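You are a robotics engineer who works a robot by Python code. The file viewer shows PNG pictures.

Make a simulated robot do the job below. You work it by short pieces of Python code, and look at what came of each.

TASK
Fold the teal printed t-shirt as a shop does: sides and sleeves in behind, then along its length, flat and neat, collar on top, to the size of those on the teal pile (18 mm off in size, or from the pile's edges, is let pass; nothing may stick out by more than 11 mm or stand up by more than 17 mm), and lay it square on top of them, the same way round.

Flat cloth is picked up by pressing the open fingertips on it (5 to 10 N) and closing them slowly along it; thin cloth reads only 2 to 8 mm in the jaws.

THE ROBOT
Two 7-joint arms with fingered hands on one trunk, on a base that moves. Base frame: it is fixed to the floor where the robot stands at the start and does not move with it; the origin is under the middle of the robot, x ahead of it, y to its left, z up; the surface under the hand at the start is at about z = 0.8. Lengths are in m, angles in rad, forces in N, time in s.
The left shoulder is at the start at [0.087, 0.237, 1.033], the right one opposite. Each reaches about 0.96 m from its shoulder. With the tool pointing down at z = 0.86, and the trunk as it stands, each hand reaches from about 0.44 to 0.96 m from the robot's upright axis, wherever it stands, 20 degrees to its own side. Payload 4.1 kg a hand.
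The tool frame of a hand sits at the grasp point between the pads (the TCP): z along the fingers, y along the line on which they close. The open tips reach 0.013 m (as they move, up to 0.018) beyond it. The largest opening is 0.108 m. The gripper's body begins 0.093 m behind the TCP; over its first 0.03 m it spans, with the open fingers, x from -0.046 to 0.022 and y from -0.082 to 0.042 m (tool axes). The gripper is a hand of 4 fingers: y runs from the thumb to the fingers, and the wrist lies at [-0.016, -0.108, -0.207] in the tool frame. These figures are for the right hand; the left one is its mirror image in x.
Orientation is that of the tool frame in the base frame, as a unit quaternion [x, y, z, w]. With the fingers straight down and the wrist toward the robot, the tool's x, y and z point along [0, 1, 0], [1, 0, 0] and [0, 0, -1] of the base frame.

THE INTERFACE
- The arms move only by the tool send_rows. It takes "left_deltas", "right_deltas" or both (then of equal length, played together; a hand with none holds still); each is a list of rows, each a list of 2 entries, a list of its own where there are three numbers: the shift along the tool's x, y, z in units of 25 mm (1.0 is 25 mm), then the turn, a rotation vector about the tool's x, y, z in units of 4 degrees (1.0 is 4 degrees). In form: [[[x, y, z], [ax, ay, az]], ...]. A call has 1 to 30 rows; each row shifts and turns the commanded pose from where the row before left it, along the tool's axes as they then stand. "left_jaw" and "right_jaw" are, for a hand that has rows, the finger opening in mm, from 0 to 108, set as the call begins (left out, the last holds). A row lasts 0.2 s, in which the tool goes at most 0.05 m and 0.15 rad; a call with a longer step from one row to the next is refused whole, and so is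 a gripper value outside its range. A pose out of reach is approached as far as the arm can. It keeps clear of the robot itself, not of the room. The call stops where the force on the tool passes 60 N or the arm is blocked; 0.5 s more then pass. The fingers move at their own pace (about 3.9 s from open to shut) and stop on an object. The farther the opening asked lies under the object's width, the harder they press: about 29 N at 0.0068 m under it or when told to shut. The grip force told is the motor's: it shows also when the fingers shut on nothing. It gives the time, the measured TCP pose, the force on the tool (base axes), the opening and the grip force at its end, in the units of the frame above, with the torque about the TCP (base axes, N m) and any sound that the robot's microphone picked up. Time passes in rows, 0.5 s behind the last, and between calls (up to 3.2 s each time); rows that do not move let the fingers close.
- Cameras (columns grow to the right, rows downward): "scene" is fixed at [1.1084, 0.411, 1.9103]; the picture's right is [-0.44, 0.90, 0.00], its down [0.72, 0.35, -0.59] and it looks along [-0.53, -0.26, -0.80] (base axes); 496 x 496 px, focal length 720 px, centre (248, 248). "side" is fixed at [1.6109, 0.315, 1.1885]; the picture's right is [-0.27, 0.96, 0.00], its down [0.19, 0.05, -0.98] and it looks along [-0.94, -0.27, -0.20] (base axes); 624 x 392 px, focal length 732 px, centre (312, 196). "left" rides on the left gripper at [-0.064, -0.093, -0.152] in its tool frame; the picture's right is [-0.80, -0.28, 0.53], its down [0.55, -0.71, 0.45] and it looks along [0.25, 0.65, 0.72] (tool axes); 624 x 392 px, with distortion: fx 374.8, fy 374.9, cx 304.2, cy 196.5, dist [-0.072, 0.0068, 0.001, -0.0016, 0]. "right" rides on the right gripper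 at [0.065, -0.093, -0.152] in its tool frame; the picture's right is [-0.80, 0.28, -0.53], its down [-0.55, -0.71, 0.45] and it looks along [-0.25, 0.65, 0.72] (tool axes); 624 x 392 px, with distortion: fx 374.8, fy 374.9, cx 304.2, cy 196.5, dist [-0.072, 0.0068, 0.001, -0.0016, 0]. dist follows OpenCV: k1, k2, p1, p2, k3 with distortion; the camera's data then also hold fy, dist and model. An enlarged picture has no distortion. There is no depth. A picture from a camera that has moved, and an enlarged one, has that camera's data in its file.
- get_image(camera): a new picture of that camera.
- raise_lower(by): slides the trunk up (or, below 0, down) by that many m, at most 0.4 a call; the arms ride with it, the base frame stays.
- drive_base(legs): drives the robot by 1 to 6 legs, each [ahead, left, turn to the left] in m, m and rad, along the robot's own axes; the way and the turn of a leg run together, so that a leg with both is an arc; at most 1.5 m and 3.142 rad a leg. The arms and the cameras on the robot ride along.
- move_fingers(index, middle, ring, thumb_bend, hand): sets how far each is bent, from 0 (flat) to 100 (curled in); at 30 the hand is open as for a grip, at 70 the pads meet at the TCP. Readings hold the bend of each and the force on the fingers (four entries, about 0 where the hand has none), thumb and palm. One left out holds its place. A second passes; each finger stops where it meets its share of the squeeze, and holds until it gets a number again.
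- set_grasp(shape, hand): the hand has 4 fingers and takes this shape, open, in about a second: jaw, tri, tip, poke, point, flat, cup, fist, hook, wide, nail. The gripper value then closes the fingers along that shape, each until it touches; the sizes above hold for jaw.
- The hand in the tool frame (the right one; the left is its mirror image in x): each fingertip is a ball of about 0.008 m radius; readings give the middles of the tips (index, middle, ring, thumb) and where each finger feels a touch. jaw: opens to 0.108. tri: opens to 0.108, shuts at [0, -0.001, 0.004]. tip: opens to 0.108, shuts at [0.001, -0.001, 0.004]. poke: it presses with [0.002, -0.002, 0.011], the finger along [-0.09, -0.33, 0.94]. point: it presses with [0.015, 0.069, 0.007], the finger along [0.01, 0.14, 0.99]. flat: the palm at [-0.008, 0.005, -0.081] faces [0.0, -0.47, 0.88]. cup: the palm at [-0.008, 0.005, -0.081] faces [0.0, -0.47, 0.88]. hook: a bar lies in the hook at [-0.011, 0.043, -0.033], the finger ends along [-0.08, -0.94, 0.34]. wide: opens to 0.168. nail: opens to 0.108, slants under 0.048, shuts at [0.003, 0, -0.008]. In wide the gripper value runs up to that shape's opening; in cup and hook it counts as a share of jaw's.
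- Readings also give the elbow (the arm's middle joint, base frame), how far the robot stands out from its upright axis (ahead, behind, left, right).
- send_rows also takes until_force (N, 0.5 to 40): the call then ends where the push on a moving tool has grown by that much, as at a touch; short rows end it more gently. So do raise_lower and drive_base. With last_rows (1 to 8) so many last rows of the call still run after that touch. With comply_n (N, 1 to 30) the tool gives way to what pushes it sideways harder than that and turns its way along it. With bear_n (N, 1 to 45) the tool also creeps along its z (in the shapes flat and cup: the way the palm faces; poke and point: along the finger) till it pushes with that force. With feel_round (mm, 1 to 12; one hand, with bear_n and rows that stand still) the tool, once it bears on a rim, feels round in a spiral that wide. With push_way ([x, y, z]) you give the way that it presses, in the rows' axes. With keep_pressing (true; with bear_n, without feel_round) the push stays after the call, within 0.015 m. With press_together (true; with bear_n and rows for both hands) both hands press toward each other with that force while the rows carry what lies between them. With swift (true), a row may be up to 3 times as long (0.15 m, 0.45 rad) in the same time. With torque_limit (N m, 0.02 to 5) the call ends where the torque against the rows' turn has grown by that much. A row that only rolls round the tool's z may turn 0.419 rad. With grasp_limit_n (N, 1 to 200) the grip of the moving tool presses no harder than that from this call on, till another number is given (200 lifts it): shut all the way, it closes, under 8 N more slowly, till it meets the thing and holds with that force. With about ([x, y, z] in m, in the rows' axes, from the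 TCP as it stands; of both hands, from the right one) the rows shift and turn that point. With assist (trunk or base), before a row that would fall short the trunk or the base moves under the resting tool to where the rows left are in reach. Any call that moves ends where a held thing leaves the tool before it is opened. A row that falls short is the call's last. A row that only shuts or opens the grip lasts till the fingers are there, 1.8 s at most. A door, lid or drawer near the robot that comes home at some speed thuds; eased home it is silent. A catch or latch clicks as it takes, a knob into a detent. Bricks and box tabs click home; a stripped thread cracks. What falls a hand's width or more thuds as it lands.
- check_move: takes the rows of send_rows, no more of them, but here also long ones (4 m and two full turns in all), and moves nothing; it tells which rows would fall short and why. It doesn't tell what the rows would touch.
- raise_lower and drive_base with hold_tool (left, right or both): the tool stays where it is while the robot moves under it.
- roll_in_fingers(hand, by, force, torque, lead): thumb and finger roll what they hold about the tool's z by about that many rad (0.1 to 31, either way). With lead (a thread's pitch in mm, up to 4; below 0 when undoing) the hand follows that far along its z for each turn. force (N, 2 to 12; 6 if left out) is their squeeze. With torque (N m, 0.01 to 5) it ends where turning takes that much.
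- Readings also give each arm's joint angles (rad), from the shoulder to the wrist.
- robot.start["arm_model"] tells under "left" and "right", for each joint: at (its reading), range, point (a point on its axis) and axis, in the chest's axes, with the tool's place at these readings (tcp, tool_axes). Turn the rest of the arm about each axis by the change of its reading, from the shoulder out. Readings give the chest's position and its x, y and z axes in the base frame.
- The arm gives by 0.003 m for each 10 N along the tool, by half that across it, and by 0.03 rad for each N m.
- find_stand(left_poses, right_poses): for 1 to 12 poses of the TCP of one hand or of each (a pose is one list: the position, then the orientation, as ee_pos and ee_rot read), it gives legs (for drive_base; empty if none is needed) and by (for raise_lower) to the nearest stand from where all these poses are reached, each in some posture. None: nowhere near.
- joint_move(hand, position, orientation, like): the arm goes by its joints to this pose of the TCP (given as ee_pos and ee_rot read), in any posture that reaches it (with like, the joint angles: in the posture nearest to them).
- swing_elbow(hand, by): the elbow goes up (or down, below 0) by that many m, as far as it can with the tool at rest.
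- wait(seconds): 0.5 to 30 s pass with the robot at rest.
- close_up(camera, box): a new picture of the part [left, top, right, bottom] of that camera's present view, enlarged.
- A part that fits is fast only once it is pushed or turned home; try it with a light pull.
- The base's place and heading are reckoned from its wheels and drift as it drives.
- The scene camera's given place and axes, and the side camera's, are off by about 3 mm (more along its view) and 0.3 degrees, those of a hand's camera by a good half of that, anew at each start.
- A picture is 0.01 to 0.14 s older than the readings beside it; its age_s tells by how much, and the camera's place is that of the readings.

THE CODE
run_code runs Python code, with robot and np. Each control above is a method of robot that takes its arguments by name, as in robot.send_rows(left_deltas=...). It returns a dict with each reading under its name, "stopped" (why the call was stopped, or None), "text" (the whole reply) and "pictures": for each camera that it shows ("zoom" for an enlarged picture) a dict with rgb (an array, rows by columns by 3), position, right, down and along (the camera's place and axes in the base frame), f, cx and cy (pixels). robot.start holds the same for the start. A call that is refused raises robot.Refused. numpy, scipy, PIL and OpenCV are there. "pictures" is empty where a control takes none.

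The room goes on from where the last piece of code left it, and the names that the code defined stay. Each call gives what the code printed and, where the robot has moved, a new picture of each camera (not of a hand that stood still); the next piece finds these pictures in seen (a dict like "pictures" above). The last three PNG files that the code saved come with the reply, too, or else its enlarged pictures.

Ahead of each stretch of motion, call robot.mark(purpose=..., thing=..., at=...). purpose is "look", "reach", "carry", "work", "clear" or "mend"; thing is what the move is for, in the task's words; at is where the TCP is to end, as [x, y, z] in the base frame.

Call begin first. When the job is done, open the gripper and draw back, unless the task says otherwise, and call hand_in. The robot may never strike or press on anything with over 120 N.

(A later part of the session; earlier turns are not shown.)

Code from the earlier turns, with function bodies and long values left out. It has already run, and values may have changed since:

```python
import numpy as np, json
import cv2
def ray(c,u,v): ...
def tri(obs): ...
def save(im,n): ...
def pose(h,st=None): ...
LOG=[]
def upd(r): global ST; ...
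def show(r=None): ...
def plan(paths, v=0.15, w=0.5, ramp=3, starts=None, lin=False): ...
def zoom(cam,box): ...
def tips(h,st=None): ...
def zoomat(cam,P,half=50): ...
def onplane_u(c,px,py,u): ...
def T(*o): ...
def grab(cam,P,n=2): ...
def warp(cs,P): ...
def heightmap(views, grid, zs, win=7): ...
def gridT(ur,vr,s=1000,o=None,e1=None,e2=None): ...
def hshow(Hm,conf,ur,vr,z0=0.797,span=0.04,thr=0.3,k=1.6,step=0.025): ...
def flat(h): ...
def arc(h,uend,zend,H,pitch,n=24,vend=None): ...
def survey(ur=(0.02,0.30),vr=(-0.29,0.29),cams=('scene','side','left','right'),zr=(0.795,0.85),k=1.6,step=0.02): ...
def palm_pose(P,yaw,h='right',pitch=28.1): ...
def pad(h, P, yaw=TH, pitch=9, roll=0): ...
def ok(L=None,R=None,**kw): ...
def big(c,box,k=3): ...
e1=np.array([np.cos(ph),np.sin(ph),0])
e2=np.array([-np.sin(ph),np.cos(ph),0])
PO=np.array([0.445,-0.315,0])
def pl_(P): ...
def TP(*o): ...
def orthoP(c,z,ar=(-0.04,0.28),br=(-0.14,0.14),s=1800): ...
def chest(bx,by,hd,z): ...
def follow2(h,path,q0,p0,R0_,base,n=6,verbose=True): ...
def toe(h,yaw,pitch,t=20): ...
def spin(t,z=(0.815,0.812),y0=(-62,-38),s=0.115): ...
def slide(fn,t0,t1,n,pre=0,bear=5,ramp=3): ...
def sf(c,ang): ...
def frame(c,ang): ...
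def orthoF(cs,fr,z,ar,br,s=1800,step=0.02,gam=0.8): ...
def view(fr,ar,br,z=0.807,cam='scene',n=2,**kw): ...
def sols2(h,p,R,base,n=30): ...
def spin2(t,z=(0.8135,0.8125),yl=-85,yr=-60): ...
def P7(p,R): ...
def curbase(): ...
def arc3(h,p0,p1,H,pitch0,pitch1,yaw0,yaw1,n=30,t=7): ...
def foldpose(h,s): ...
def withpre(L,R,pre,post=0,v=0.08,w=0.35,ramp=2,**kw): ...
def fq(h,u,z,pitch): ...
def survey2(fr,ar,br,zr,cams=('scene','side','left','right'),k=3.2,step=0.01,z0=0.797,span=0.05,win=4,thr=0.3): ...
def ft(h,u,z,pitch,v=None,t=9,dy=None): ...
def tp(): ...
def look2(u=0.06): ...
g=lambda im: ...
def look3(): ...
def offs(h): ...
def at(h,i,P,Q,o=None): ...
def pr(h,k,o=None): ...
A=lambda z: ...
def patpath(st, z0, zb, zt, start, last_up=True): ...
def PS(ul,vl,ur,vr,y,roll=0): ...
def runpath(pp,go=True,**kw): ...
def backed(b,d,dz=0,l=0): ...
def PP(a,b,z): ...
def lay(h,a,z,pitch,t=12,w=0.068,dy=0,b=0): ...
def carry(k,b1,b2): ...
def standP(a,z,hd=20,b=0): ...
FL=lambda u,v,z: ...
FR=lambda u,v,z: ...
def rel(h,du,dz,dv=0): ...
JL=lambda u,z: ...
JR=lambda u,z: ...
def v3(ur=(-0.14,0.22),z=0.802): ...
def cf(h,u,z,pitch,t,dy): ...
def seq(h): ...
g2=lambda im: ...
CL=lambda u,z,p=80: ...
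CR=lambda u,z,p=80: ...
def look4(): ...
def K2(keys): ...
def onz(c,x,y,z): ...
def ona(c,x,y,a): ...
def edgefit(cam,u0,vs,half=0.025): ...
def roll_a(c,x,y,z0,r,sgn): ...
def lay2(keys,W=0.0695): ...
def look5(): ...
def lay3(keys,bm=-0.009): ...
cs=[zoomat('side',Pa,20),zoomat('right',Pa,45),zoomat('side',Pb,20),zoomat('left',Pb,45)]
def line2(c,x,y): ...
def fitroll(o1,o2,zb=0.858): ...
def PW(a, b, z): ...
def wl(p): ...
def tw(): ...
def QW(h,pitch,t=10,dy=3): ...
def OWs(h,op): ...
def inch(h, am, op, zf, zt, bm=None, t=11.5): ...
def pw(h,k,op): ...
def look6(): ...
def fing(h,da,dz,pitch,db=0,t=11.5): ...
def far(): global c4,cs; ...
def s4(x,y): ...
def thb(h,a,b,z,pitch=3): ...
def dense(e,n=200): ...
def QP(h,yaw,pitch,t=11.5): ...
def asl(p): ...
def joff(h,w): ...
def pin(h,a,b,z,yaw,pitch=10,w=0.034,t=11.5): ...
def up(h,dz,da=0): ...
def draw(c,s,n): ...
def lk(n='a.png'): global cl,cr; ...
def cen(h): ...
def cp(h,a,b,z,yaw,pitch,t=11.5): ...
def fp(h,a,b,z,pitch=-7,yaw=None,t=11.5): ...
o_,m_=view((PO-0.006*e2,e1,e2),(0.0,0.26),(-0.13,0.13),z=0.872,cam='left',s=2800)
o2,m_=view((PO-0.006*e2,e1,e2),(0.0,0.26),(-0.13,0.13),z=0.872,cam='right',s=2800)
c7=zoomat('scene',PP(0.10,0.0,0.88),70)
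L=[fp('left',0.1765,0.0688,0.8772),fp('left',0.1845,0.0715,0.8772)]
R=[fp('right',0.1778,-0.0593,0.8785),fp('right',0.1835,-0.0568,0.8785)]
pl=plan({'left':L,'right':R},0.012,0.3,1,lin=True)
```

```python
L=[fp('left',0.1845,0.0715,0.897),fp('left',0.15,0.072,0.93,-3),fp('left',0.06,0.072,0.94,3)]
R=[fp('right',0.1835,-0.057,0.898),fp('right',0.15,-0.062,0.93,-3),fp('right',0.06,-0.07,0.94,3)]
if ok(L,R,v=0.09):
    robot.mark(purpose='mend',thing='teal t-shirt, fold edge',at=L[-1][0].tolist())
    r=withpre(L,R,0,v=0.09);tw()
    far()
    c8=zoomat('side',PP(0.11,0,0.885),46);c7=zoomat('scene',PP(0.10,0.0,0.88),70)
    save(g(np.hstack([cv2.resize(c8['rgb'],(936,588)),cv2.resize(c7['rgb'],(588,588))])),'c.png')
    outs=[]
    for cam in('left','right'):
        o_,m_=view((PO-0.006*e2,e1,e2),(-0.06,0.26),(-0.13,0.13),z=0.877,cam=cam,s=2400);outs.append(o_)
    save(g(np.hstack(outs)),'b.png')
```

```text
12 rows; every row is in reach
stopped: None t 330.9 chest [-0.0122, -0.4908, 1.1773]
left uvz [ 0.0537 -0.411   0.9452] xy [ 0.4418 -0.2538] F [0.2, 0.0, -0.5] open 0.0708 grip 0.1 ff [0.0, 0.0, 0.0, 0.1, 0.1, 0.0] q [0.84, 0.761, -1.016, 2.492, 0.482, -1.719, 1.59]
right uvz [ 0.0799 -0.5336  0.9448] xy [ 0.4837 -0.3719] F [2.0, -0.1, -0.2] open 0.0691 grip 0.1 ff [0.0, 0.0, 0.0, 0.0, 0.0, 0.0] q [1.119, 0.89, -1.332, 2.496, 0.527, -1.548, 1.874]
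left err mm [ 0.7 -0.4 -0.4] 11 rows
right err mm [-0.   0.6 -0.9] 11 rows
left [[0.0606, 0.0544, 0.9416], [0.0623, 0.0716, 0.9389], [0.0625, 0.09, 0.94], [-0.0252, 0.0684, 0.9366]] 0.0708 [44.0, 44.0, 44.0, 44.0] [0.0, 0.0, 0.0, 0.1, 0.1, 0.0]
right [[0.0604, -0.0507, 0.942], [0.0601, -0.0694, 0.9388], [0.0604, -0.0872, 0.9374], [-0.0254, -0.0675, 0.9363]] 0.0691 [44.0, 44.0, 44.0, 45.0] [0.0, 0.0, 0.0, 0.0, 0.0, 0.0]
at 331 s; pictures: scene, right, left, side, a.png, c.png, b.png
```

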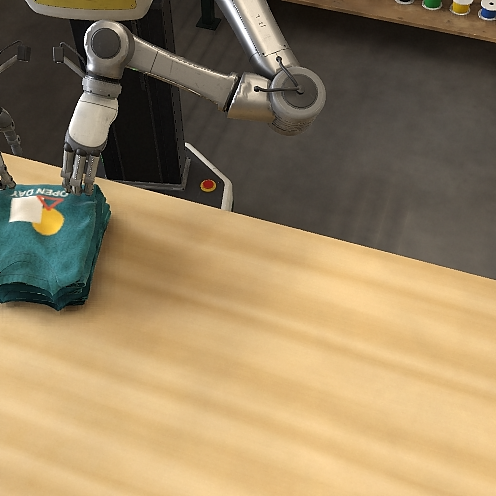

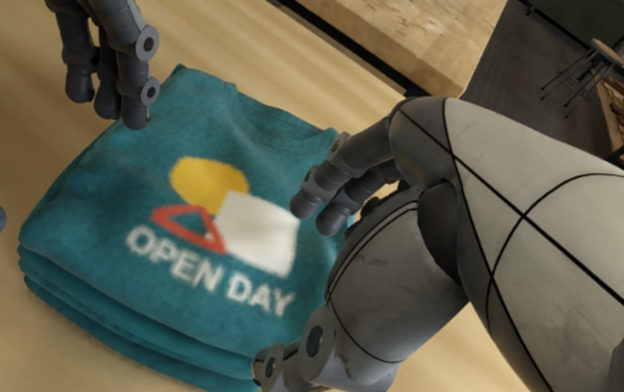

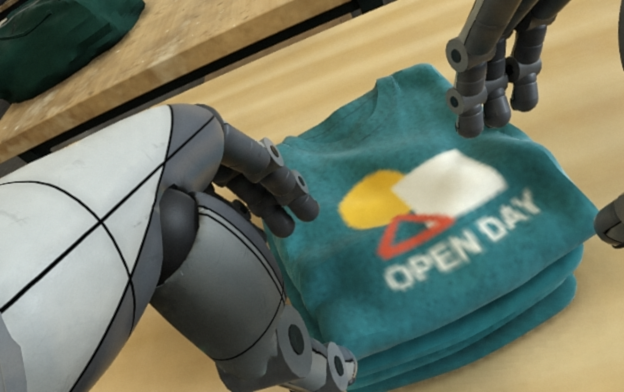

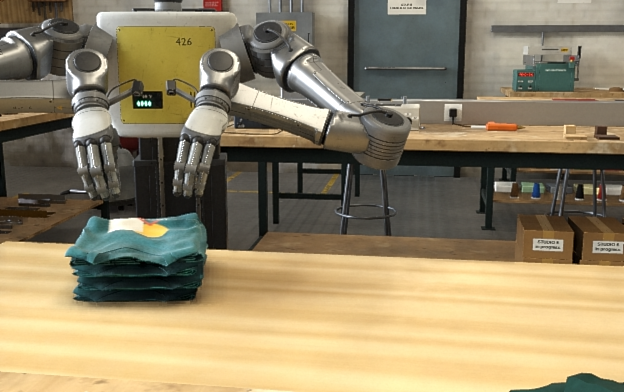

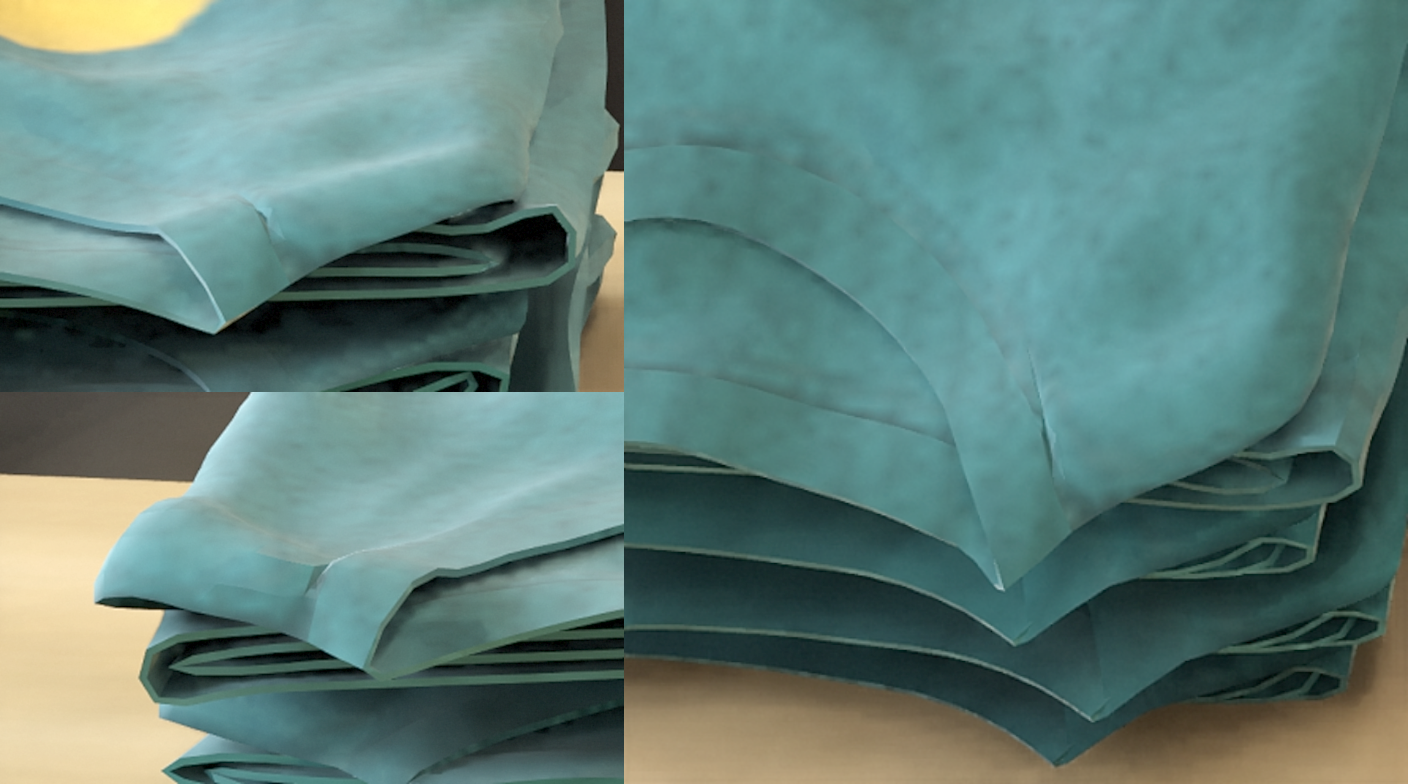

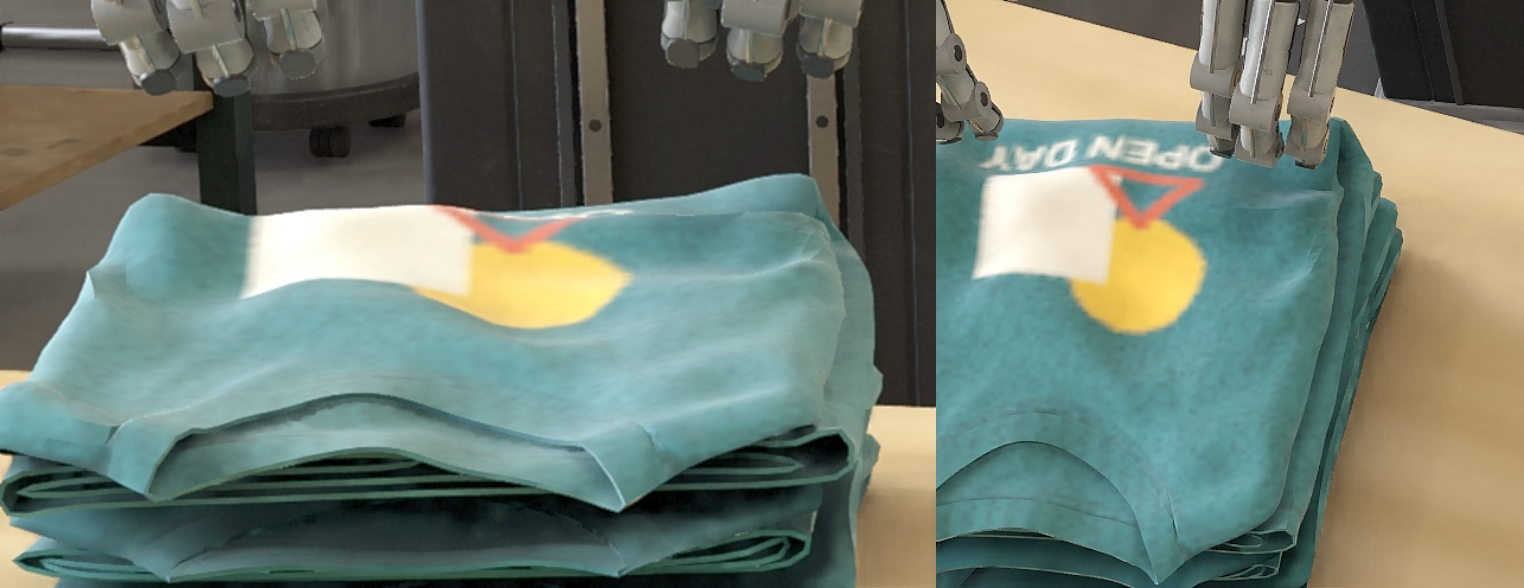

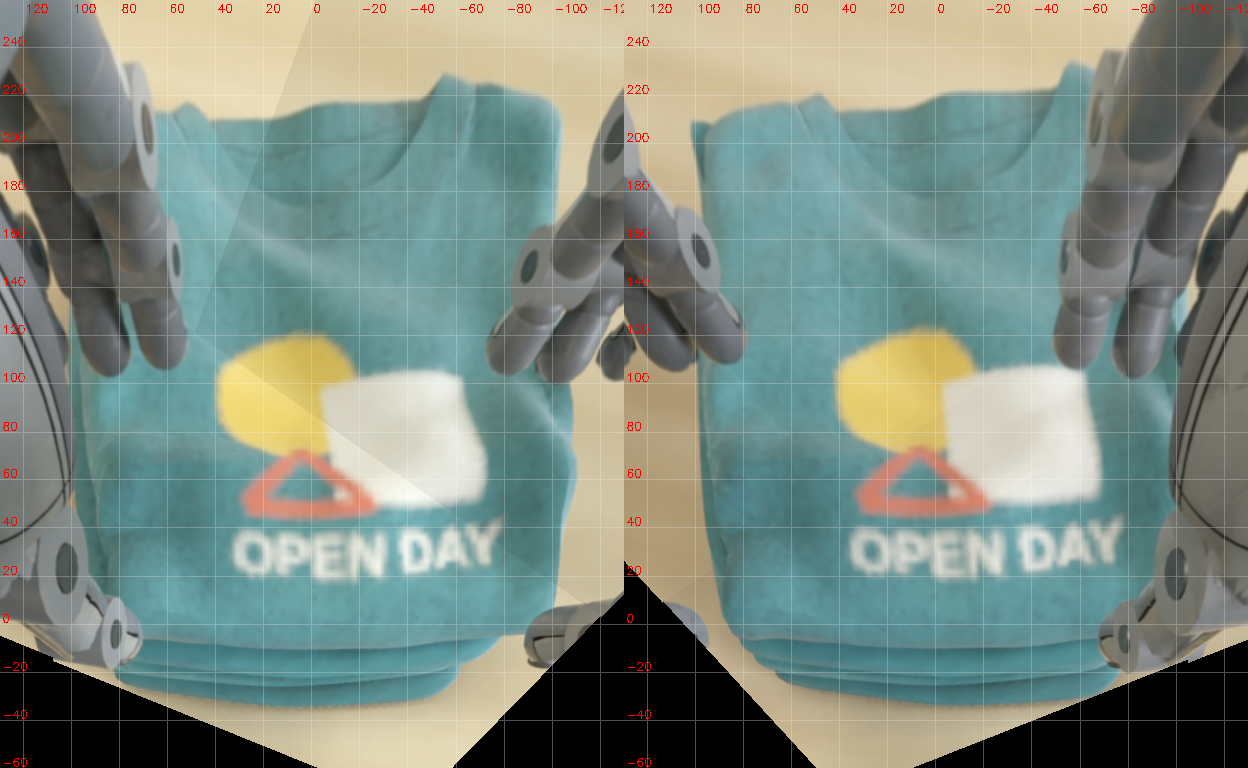

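```python
S=lambda x,y:(c8,x/1.5,y/1.5);Cn=lambda x,y:(c7,(x-936)*496/588,y*496/588)
for n,p,q in [('corner L',(808,177),(1340,119)),('tri apex',(515,252),(1140,227)),('tri R',(434,207),(1090,167)),('tri L',(595,218),(1203,180)),('white far R',(243,297),(973,276)),('white far L',(470,297),(1107,281)),('white near R',(252,217),(985,179)),('yellow L',(630,275),(1206,262)),('neck front',(358,397),(1030,441)),('tipL',(620,511),(1157,585))]:
    print(n,TP(S(*p),Cn(*q)))
for n,p,q in [('tipL',(217,331),(1001,589)),('hemL',(574,245),(1362,478)),('shL',(515,203),(1295,418))]:
    print(n,TP((cs[0],*p),s4(*q)))
for a_ in(0.0,0.01,0.02): print('corner R',ona(*S(160,195),a_),'mid',ona(*S(350,208),a_+0.03))
print('sh R arch',ona(cs[1],170,498-392,0.205))
```

```text
corner L (array([-0.0018,  0.0794,  0.889 ]), [array([1.1, 0.3]), array([-0.8, -0.3])])
tri apex (array([0.066 , 0.0057, 0.8851]), [array([-0.3, -0.2]), array([0.4, 0.1])])
tri R (array([ 0.0409, -0.0207,  0.8927]), [array([-3.3, -1.3]), array([2.9, 0.7])])
tri L (array([0.0378, 0.0252, 0.887 ]), [array([3.7, 1.1]), array([-2.9, -0.8])])
white far R (array([ 0.098 , -0.0605,  0.882 ]), [array([-0.4, -0.3]), array([0.4, 0.1])])
white far L (array([ 0.093 , -0.0027,  0.8797]), [array([-0.7, -0.4]), array([0.7, 0.2])])
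white near R (array([ 0.0522, -0.0663,  0.8928]), [array([ 0. , -0.1]), array([ 0.1, -0. ])])
yellow L (array([0.0796, 0.0379, 0.8815]), [array([-0.1, -0.2]), array([0.2, 0. ])])
neck front (array([ 0.1764, -0.0158,  0.8751]), [array([4.5, 1.4]), array([-3.4, -0.8])])
tipL (array([0.2337, 0.0529, 0.8621]), [array([ 0.2, -0.1]), array([-0., -0.])])
tipL (array([0.2334, 0.0529, 0.8623]), [array([ 0.4, -0.2]), array([-0., -0.])])
hemL (array([0.2105, 0.1065, 0.8682]), [array([2.4, 0.5]), array([-1.3, -0.4])])
shL (array([0.204 , 0.096 , 0.8737]), [array([-3.2, -1.3]), array([2.3, 0.6])])
corner R [-0.     -0.1022  0.8875] mid [ 0.03   -0.0441  0.8897]
corner R [ 0.01   -0.0999  0.8897] mid [ 0.04   -0.0422  0.892 ]
corner R [ 0.02   -0.0976  0.892 ] mid [ 0.05   -0.0403  0.8943]
sh R arch [ 0.205  -0.0922  0.8889]
at 331 s; pictures: none, as the robot has not moved
```

```python
for r in LOG[::-1]:
    if r.get('right_shape')=='flat':
        FT={h:np.array(r[h+'_fingertips']) for h in('left','right')};print(FT,r['right_bend'],r['clock']);break
for pitch in(9,15,20,25):
    p,Q=pad('right',PP(0.04,-0.06,0.878),19.5,pitch)
    print(pitch,[pl_(p+Q.apply(x)).tolist() for x in FT['right']],'palm',pl_(p+Q.apply([-0.008,0.005,-0.081])),'wrist',pl_(p+Q.apply([-0.016,-0.108,-0.207])))
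# earlier flat-hand presses
for r in LOG:
    if r.get('right_shape')=='flat' and 'right_fingertips' in r:
        t=tips('right',r);print(r['clock'],np.round(t[1],3),r['right_contact_force'],round(np.degrees(np.arcsin(pose('right',r)[1].apply([0,1,0])[2])),1))
```

```text
{'left': array([[-0.0094,  0.061 ,  0.0044],
       [ 0.0109,  0.0662,  0.0051],
       [ 0.0268,  0.0653, -0.0006],
       [ 0.0068, -0.0554,  0.0028]]), 'right': array([[ 0.0133,  0.1047, -0.0271],
       [-0.0109,  0.114 , -0.021 ],
       [-0.0354,  0.1054, -0.0257],
       [ 0.0143,  0.0533, -0.0301]])} [0.0, 0.0, 0.0, 30.0] 211.7
9 [[0.0296, -0.0352, 0.8824], [0.0395, -0.0595, 0.8778], [0.0301, -0.0839, 0.8811], [-0.0216, -0.0338, 0.8773]] palm [-0.0775 -0.0556  0.92  ] wrist [-0.2089 -0.0624  1.0268]
15 [[0.0292, -0.0352, 0.8813], [0.0395, -0.0595, 0.8778], [0.0298, -0.0839, 0.8801], [-0.0212, -0.0338, 0.8709]] palm [-0.0812 -0.0555  0.9075] wrist [-0.2231 -0.0623  1.    ]
20 [[0.029, -0.0352, 0.8803], [0.0396, -0.0595, 0.8777], [0.0297, -0.0839, 0.8792], [-0.0204, -0.0338, 0.8655]] palm [-0.0833 -0.0555  0.8968] wrist [-0.2327 -0.0622  0.9766]
25 [[0.0288, -0.0352, 0.8793], [0.0396, -0.0595, 0.8777], [0.0296, -0.0839, 0.8783], [-0.019, -0.0338, 0.8603]] palm [-0.0845 -0.0555  0.886 ] wrist [-0.2402 -0.0622  0.9525]
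73.5 [ 0.636 -0.055  0.94 ] [-0.9, 0.1, -0.5] 24.3
76.4 [ 0.575 -0.029  0.812] [0.6, 1.5, 2.7] 9.1
79.5 [0.575 0.048 0.846] [1.1, 0.8, 1.1] 8.6
81.2 [0.563 0.044 0.814] [0.5, -0.5, 1.9] 9.3
83.8 [0.596 0.08  0.868] [-1.6, -0.8, -1.0] 8.7
87.1 [0.521 0.042 0.812] [-1.3, 0.2, 3.0] 9.2
90.4 [0.631 0.068 0.809] [-4.0, 1.0, 10.9] 10.8
92.9 [0.693 0.026 0.864] [-2.0, 1.8, -0.9] 7.5
95.6 [0.69  0.005 0.812] [-0.7, 0.6, 0.8] 8.5
99.5 [0.766 0.051 0.81 ] [-4.8, -1.3, 10.0] 10.2
103.7 [0.776 0.123 0.811] [2.2, 1.1, 4.1] 9.9
107.8 [ 0.812 -0.085  1.003] [0.4, 0.7, 0.7] 7.0
194.2 [ 0.546 -0.032  0.873] [-0.5, 1.7, -0.2] 8.9
199.2 [ 0.48  -0.013  0.854] [-0.8, 0.4, -1.8] 9.2
202.4 [ 0.392 -0.044  0.822] [-1.0, 0.0, -0.2] 8.9
206.5 [ 0.393 -0.044  0.821] [-0.6, 0.2, 0.3] 8.9
208.5 [ 0.348 -0.05   0.819] [0.8, 0.0, -0.5] 8.9
210.8 [ 0.45  -0.035  0.87 ] [-0.9, 0.1, 0.0] -11.9
211.7 [ 0.45  -0.035  0.869] [-0.5, -0.1, -0.1] -12.0
at 331 s; pictures: none, as the robot has not moved
```

```python
def pw(h,a,b,z,dy=13,pitch=11):
    return pad(h,PW(a,b,z),19.5+(-dy if h=='left' else dy),pitch)
Ls=[pw('left',0.062,0.062,0.878),pw('left',0.016,0.068,0.878),pw('left',0.016,0.068,0.915),pw('left',0.2,0.07,0.88)]
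Rs=[pw('right',0.062,-0.052,0.878),pw('right',0.016,-0.068,0.878),pw('right',0.016,0.0,0.915),pw('right',0.21,-0.07,0.88)]
print(robot.find_stand(left_poses=[asl(p) for p in Ls],right_poses=[asl(p) for p in Rs])['text'])
for h,P in(('left',Ls[0]),('right',Rs[0])):
    s=-1 if h=='left' else 1
    print(h,[np.round(wl(P[0]+P[1].apply(x*[s,1,1])),3).tolist() for x in FT['right']],'cam',np.round(wl(P[0]+P[1].apply([0.065*s,-0.093,-0.152])),3))
for h in('left','right'):
    s=-1 if h=='left' else 1;P=pose(h);print(h,'cam now',np.round(wl(P[0]+P[1].apply([0.065*s,-0.093,-0.152])),3))
```

```text
legs: []
by: 0.1
left [[0.046, 0.04, 0.882], [0.061, 0.062, 0.878], [0.058, 0.088, 0.881], [-0.004, 0.051, 0.875]] cam [-0.178  0.038  0.967]
right [[0.046, -0.03, 0.882], [0.061, -0.052, 0.878], [0.058, -0.078, 0.881], [-0.004, -0.041, 0.875]] cam [-0.178 -0.03   0.967]
left cam now [-0.084  0.032  1.1  ]
right cam now [-0.084 -0.031  1.1  ]
at 331 s; pictures: scene, side
```

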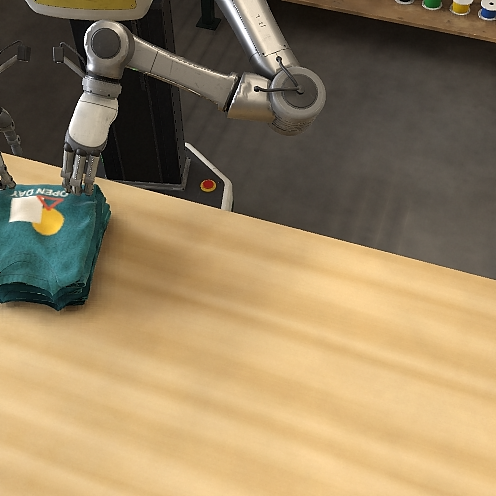

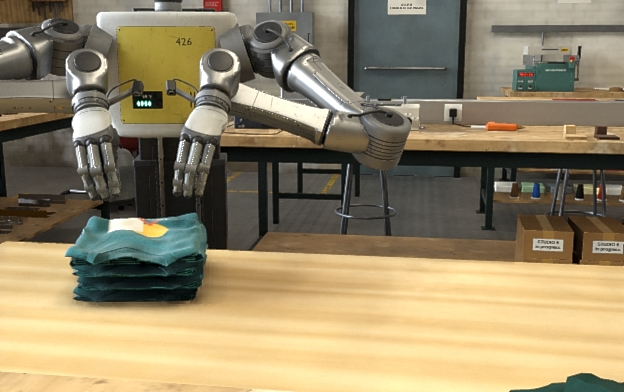

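```python
robot.mark(purpose='mend',thing='teal t-shirt, press the fold flat',at=Ls[0][0].tolist())
r=upd(robot.drive_base(legs=[[-0.13,0,0]]));print(r['stopped'],r['robot x, y, heading'])
for h in('left','right'): r=upd(robot.set_grasp(shape='flat',hand=h))
show();tw()
L=[pw('left',0.062,0.062,0.915)];R=[pw('right',0.062,-0.052,0.915)]
ok(L+[pw('left',0.062,0.062,0.878),pw('left',0.016,0.068,0.91),pw('left',0.016,0.068,0.878)],R+[pw('right',0.062,-0.052,0.878),pw('right',0.016,-0.068,0.91),pw('right',0.016,-0.068,0.878)])
outs=[]
for cam in('left','right'):
    o_,m_=view((PO-0.006*e2,e1,e2),(-0.06,0.26),(-0.13,0.13),z=0.877,cam=cam,s=2400);outs.append(o_)
save(g(np.hstack(outs)),'b.png')
```

```text
None [-0.1395, -0.5363, 0.349]
stopped: None t 334.1 chest [-0.1357, -0.5354, 1.1773]
left uvz [-0.0743 -0.4382  0.9447] xy [ 0.3184 -0.2973] F [2.3, -1.8, 0.1] open 0.1037 grip 0.1 ff [0.1, 0.1, 0.1, 0.0, 0.1, 0.0] q [0.836, 0.763, -1.016, 2.491, 0.478, -1.716, 1.587]
right uvz [-0.0478 -0.5613  0.9443] xy [ 0.3607 -0.416 ] F [-0.4, 0.1, -0.5] open 0.1037 grip 0.0 ff [0.1, 0.0, 0.0, 0.0, 0.1, 0.0] q [1.119, 0.892, -1.332, 2.494, 0.527, -1.545, 1.873]
left [[-0.0107, 0.0558, 0.9762], [0.0006, 0.0767, 0.966], [-0.0086, 0.1005, 0.9669], [-0.0619, 0.0545, 0.978]] 0.1037 [0.0, 0.0, 0.0, 70.0] [0.1, 0.1, 0.1, 0.0, 0.1, 0.0]
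right [[-0.0129, -0.052, 0.9732], [-0.0029, -0.0738, 0.9618], [-0.0142, -0.0967, 0.9576], [-0.0635, -0.053, 0.9746]] 0.1037 [1.0, 2.0, 6.0, 32.0] [0.1, 0.0, 0.0, 0.0, 0.1, 0.0]
11 rows; every row is in reach
at 334 s; pictures: scene, right, left, side, b.png
```

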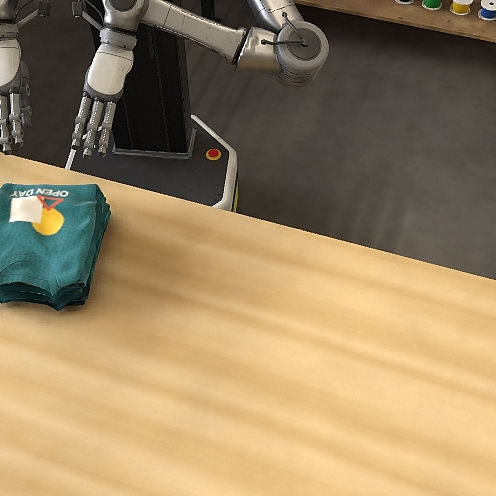

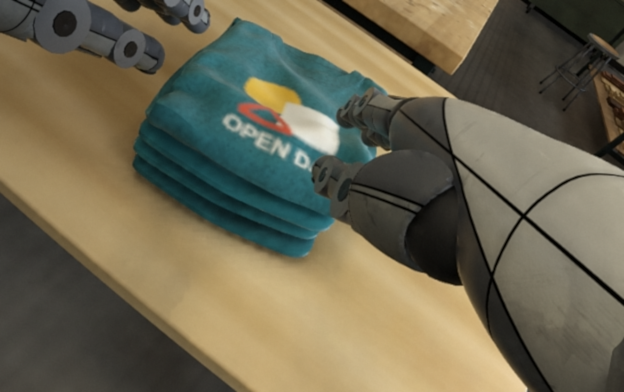

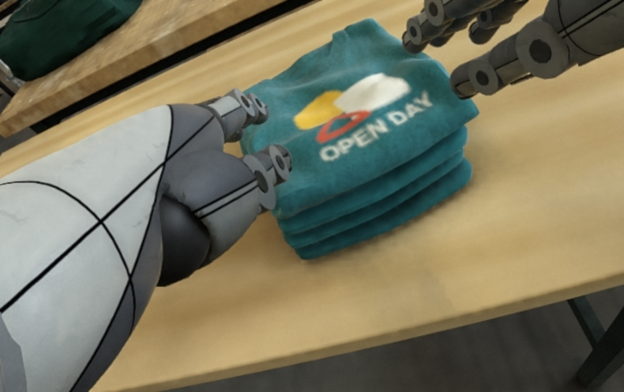

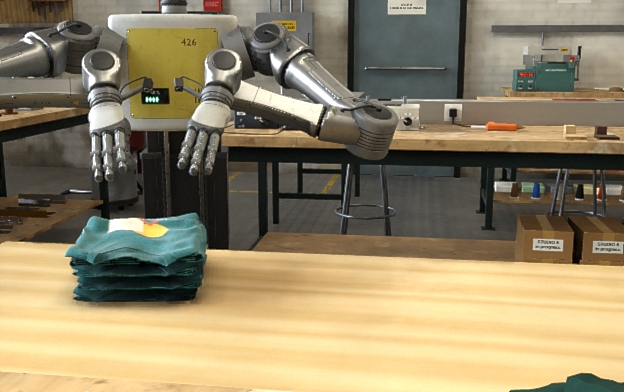

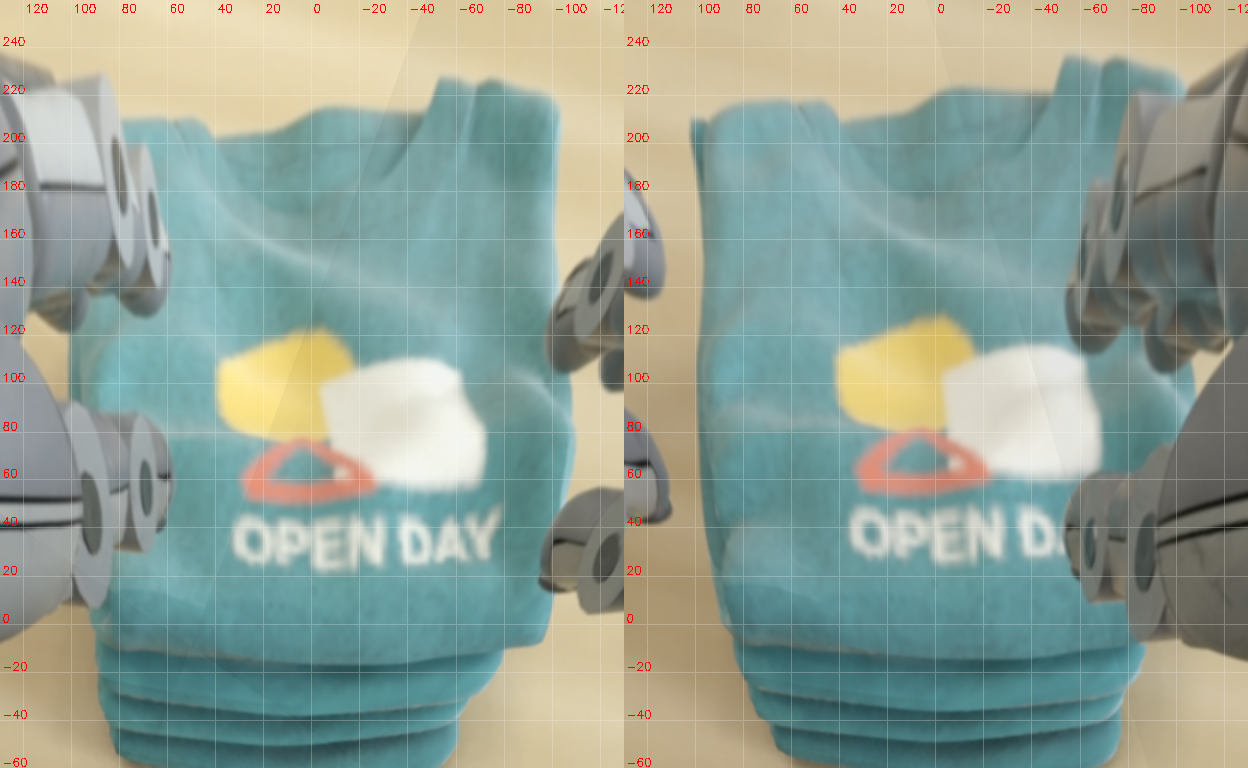

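```python
st=[{'left':lambda z:pw('left',0.072,0.062,z,13,10),'right':lambda z:pw('right',0.072,-0.054,z,13,10)},
    {'left':lambda z:pw('left',0.034,0.066,z,13,18),'right':lambda z:pw('right',0.034,-0.066,z,13,18)}]
pp=patpath(st,None,[0.878,0.877],0.912,{h:pose(h) for h in('left','right')})
robot.mark(purpose='mend',thing='teal t-shirt, press the fold flat',at=pp['left'][-1][0].tolist())
r=runpath(pp);tw()
def lk2():
    global c8,c7
    c8=zoomat('side',PP(0.11,0,0.885),46);c7=zoomat('scene',PP(0.10,0.0,0.88),70)
    save(g(np.hstack([cv2.resize(c8['rgb'],(936,588)),cv2.resize(c7['rgb'],(588,588))])),'c.png')
lk2();far()
```

```text
16 every row is in reach
left fingertips at the last pose, as now bent (base frame): [[0.447, -0.271, 0.917], [0.456, -0.247, 0.915], [0.443, -0.224, 0.917], [0.399, -0.278, 0.905]]
right fingertips at the last pose, as now bent (base frame): [[0.478, -0.357, 0.915], [0.5, -0.371, 0.912], [0.501, -0.397, 0.908], [0.436, -0.382, 0.902]]
stopped: None t 337.8 chest [-0.136, -0.5355, 1.1774]
left uvz [-0.0341 -0.4153  0.859 ] xy [ 0.3553 -0.2694] F [0.2, 1.7, -0.3] open 0.0 grip 0.1 ff [0.1, 0.1, 0.1, 0.0, 0.1, 0.0] q [0.691, 0.787, -1.232, 2.274, -0.047, -1.375, 1.368]
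right uvz [-0.0003 -0.5678  0.8588] xy [ 0.4086 -0.4162] F [0.5, -1.7, -0.7] open 0.0 grip 0.1 ff [0.0, 0.0, 0.1, 0.1, 0.0, 0.0] q [0.962, 0.855, -1.539, 2.274, -0.031, -1.372, 1.67]
left err [-0.5 -0.1 -0.1]
right err [-0.3 -0.4 -0.3]
left [[0.0169, 0.0467, 0.9144], [0.0336, 0.066, 0.9125], [0.0277, 0.0913, 0.9142], [-0.0313, 0.0552, 0.9015]] 0.0 [0.0, 0.0, 0.0, 70.0] [0.1, 0.1, 0.1, 0.0, 0.1, 0.0]
right [[0.0153, -0.0463, 0.9096], [0.0341, -0.0665, 0.912], [0.0295, -0.0916, 0.9142], [-0.0317, -0.0554, 0.9008]] 0.0 [1.0, 0.0, 0.0, 70.0] [0.0, 0.0, 0.1, 0.1, 0.0, 0.0]
at 338 s; pictures: scene, right, left, side, c.png, a.png
```

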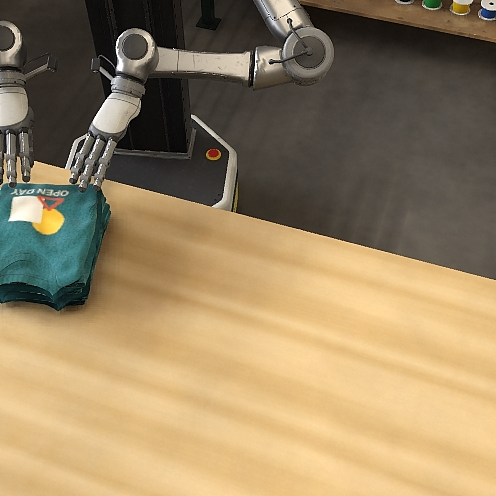

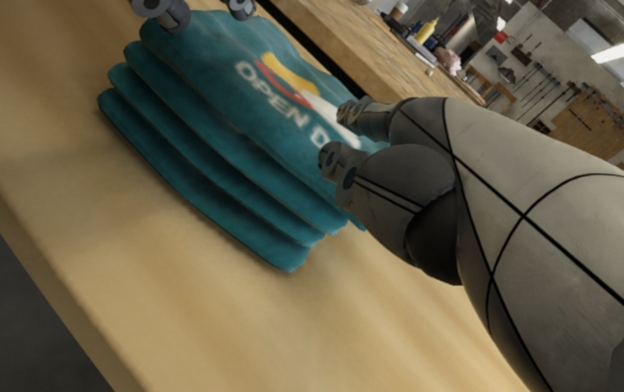

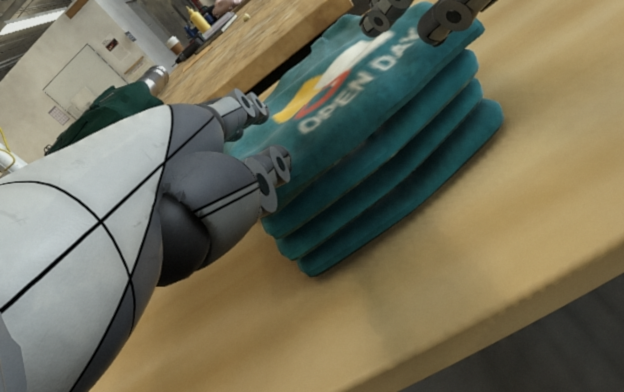

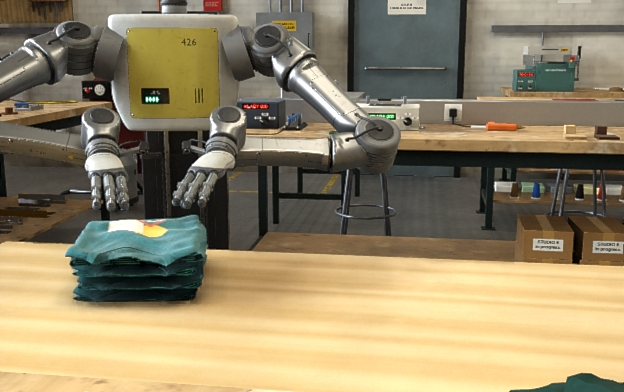

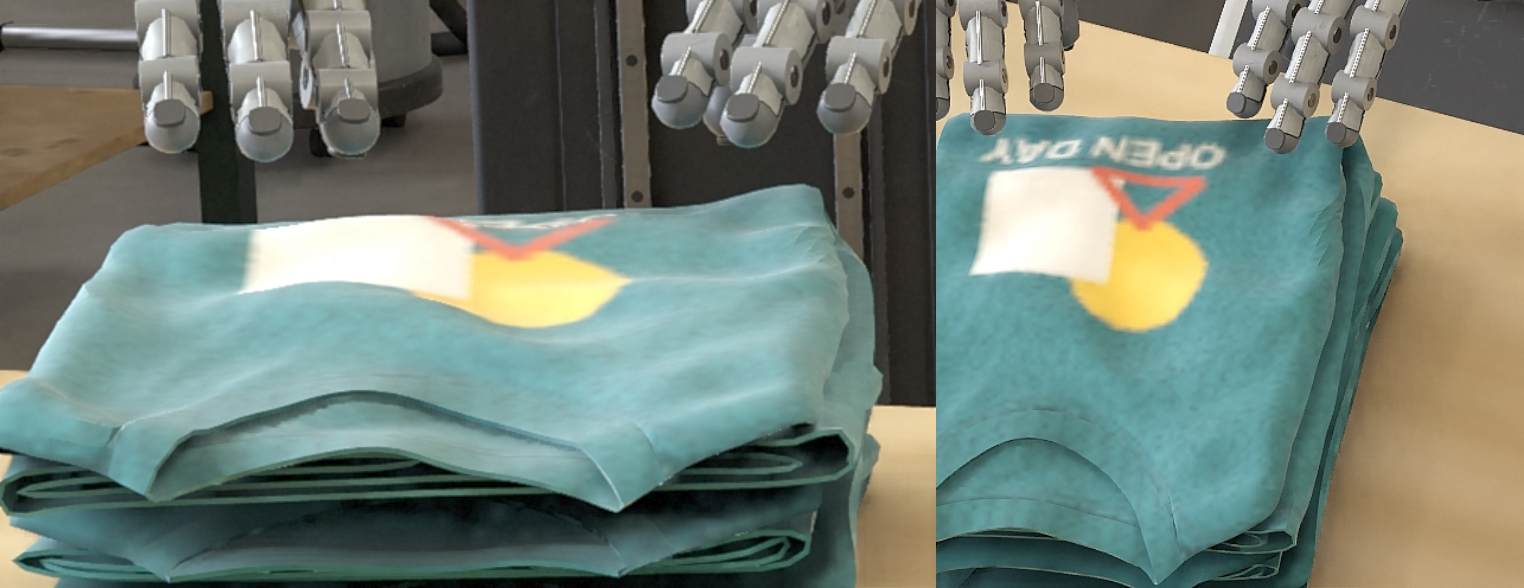

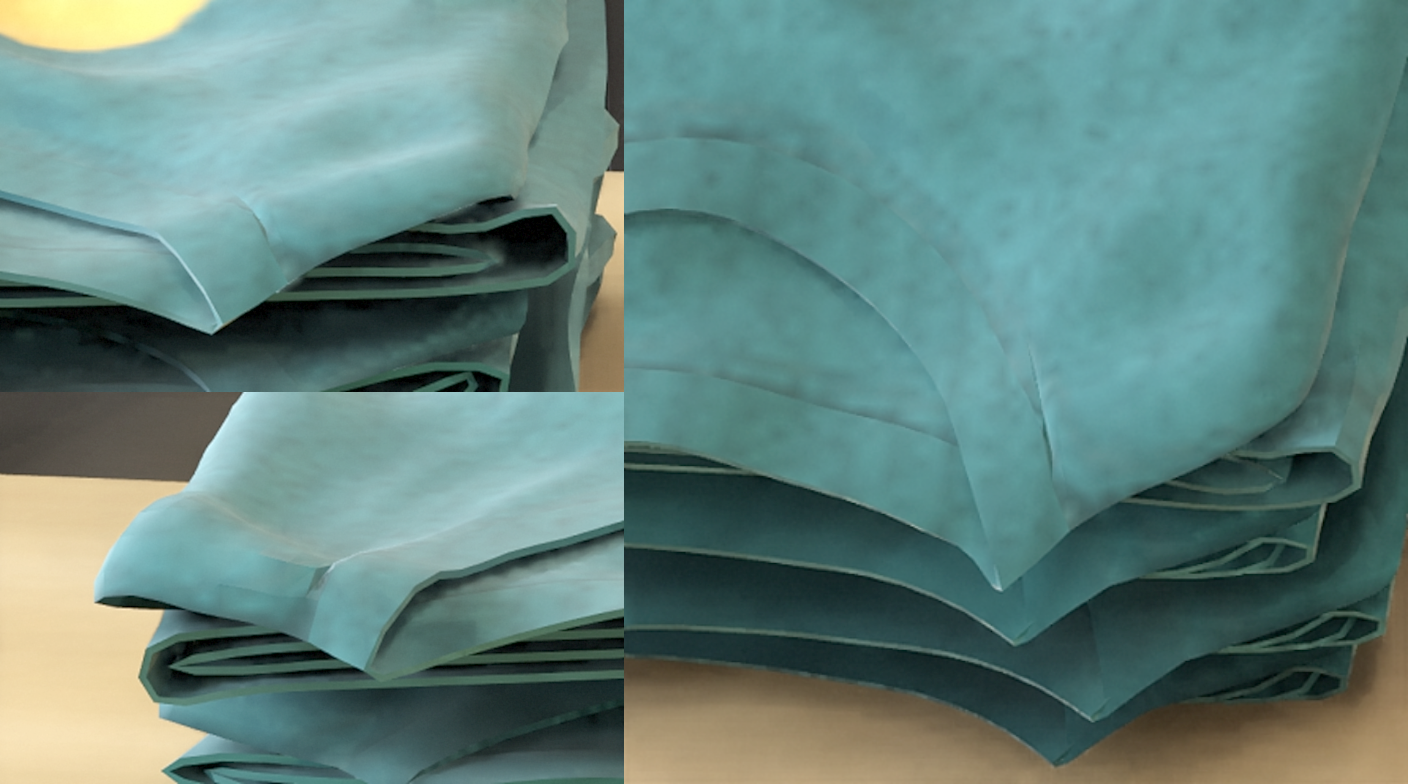

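```python
S=lambda x,y:(c8,x/1.5,y/1.5);Cn=lambda x,y:(c7,(x-936)*496/588,y*496/588)
for n,p,q in [('corner L',(815,187),(1335,116)),('tri apex',(517,260),(1143,226)),('tri R',(420,217),(1091,169)),('tri L',(612,221),(1207,180)),('white far R',(242,293),(970,275)),('white far L',(470,299),(1108,281)),('white near R',(256,231),(989,172)),('yellow L',(630,279),(1208,260)),('neck front',(358,392),(1030,438))]:
    print(n,TP(S(*p),Cn(*q)))
for a_ in(0.03,0.045,0.06): print('sil R',ona(*S(140,226),a_),'mid',ona(*S(370,215),a_))
z1=zoom('left',[230,0,530,290]);z2=zoom('right',[80,0,380,290]);print(z1['rgb'].shape)
save(g(cv2.resize(z1['rgb'],None,fx=2,fy=2)),'a.png');save(g(cv2.resize(z2['rgb'],None,fx=2,fy=2)),'b.png')
```

```text
corner L (array([-0.005 ,  0.0786,  0.8862]), [array([-4.8, -1.7]), array([4.1, 1.2])])
tri apex (array([0.063 , 0.0056, 0.8822]), [array([-0.4, -0.3]), array([0.5, 0.1])])
tri R (array([ 0.0384, -0.0236,  0.8887]), [array([0.5, 0. ]), array([-0.2, -0.1])])
tri L (array([0.0376, 0.0284, 0.8865]), [array([ 0.2, -0. ]), array([-0.1, -0.1])])
white far R (array([ 0.0987, -0.0609,  0.8834]), [array([-1.2, -0.6]), array([1.1, 0.2])])
white far L (array([ 0.0924, -0.0027,  0.879 ]), [array([-0.5, -0.3]), array([0.5, 0.1])])
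white near R (array([ 0.0436, -0.0679,  0.8871]), [array([-1.7, -0.7]), array([1.5, 0.3])])
yellow L (array([0.077 , 0.0376, 0.8797]), [array([ 0.2, -0.1]), array([ 0., -0.])])
neck front (array([ 0.1756, -0.0159,  0.8761]), [array([4.7, 1.4]), array([-3.5, -0.9])])
sil R [ 0.03   -0.1013  0.8856] mid [ 0.03   -0.0387  0.8876]
sil R [ 0.045  -0.0979  0.8891] mid [ 0.045  -0.036   0.8911]
sil R [ 0.06   -0.0944  0.8926] mid [ 0.06   -0.0333  0.8946]
(388, 624, 3)
at 338 s; pictures: a.png, b.png
```

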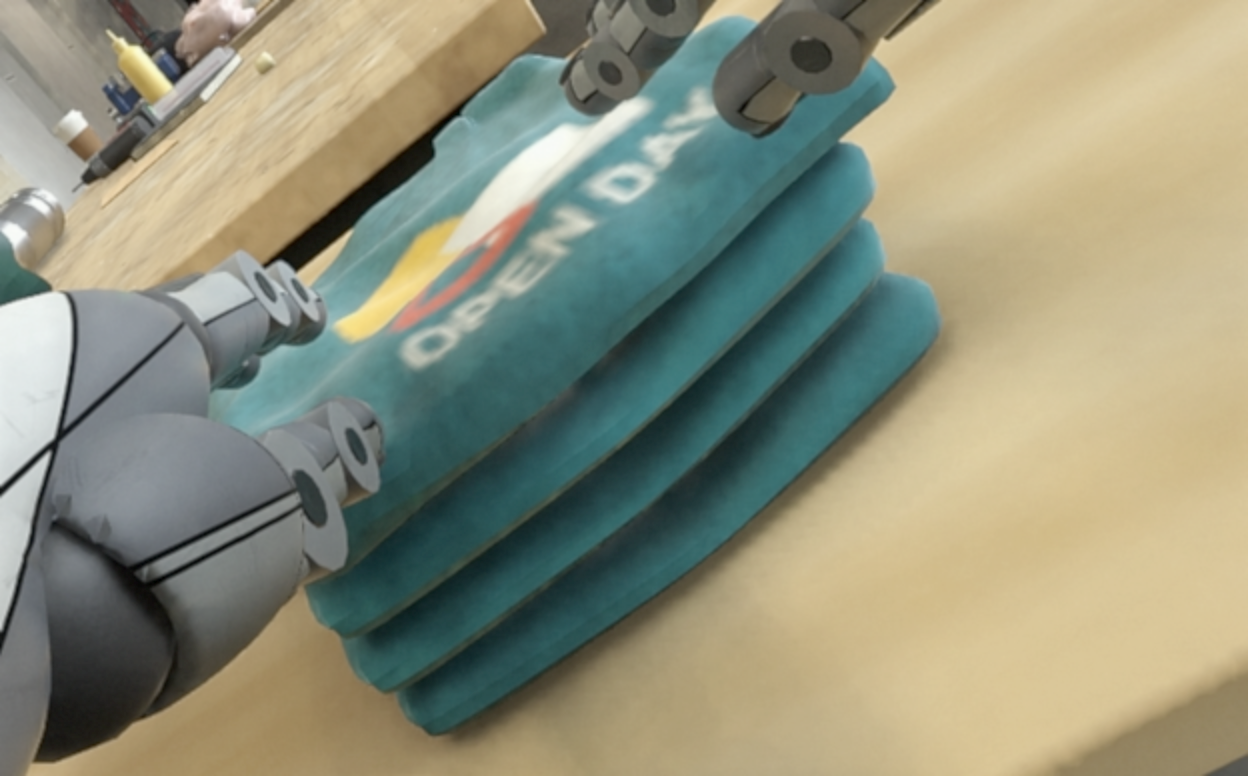

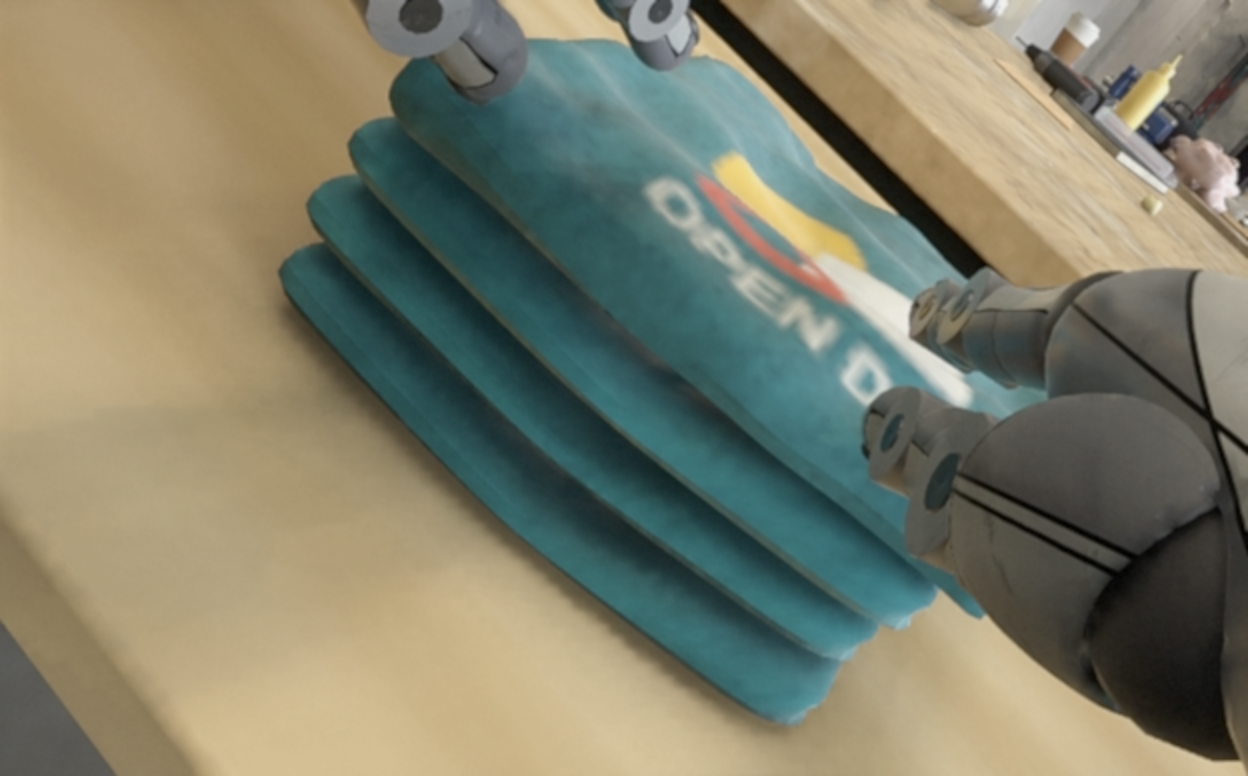

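```python
def hz(c,x,y,z):
    d=ray(c,x/2,y/2);o=np.array(c['position']);return np.round(wl(o+d*(z-0+0.0025-o[2])/d[2]),4)
print('R corner tri',np.round(wl(tri([(z1,895/2,88/2),(z2,982/2,612/2)])[0]),4),'pile',np.round(wl(tri([(z1,875/2,185/2),(z2,935/2,597/2)])[0]),4))
for z in(0.865,0.872,0.88): print(z,'R corner',hz(z1,895,88,z),hz(z2,982,612,z),'L corner',hz(z2,390,97,z),'mid edge',hz(z1,600,358,z),hz(z2,640,345,z))
for z in(0.845,0.852): print(z,'pile R',hz(z1,875,185,z),hz(z2,935,597,z),'pile L',hz(z2,349,145,z),'mid edge',hz(z1,620,447,z),hz(z2,600,415,z))
Sx=lambda x,y:Cn(x,y)
def hs(x,y,z):
    c,u,v=Cn(x,y);d=ray(c,u,v);o=np.array(c['position']);return pl_(o+d*(z-o[2])/d[2])
for z in(0.872,0.88): print('scene rear',z,hs(948,118,z),hs(1100,117,z),hs(1250,119,z))
```

```text
R corner tri [ 0.0033 -0.1032  0.861 ] pile [ 0.0105 -0.0928  0.8456]
0.865 R corner [-0.0081 -0.0959  0.865 ] [-0.0006 -0.1021  0.865 ] L corner [-0.0006  0.0872  0.865 ] mid edge [-0.013  -0.0014  0.865 ] [-0.0126  0.0024  0.865 ]
0.872 R corner [-0.0214 -0.0868  0.872 ] [-0.0147 -0.0985  0.872 ] L corner [-0.0147  0.0783  0.872 ] mid edge [-0.026   0.0015  0.872 ] [-0.0259 -0.001   0.872 ]
0.88 R corner [-0.0366 -0.0764  0.88  ] [-0.0308 -0.0943  0.88  ] L corner [-0.0308  0.0682  0.88  ] mid edge [-0.0408  0.005   0.88  ] [-0.0411 -0.0046  0.88  ]
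0.845 pile R [-0.0025 -0.0854  0.845 ] [ 0.0272 -0.0969  0.845 ] pile L [0.004  0.0947 0.845 ] mid edge [-0.0171  0.0077  0.845 ] [-0.0154  0.0001  0.845 ]
0.852 pile R [-0.0141 -0.0784  0.852 ] [ 0.0138 -0.0942  0.852 ] pile L [-0.0081  0.0868  0.852 ] mid edge [-0.0278  0.0097  0.852 ] [-0.0264 -0.0025  0.852 ]
scene rear 0.872 [ 0.0015 -0.1048  0.872 ] [-0.0062 -0.0358  0.872 ] [-0.012   0.0327  0.872 ]
scene rear 0.88 [ 0.0082 -0.1004  0.88  ] [ 0.0005 -0.032   0.88  ] [-0.0052  0.0359  0.88  ]
at 338 s; pictures: none, as the robot has not moved
```

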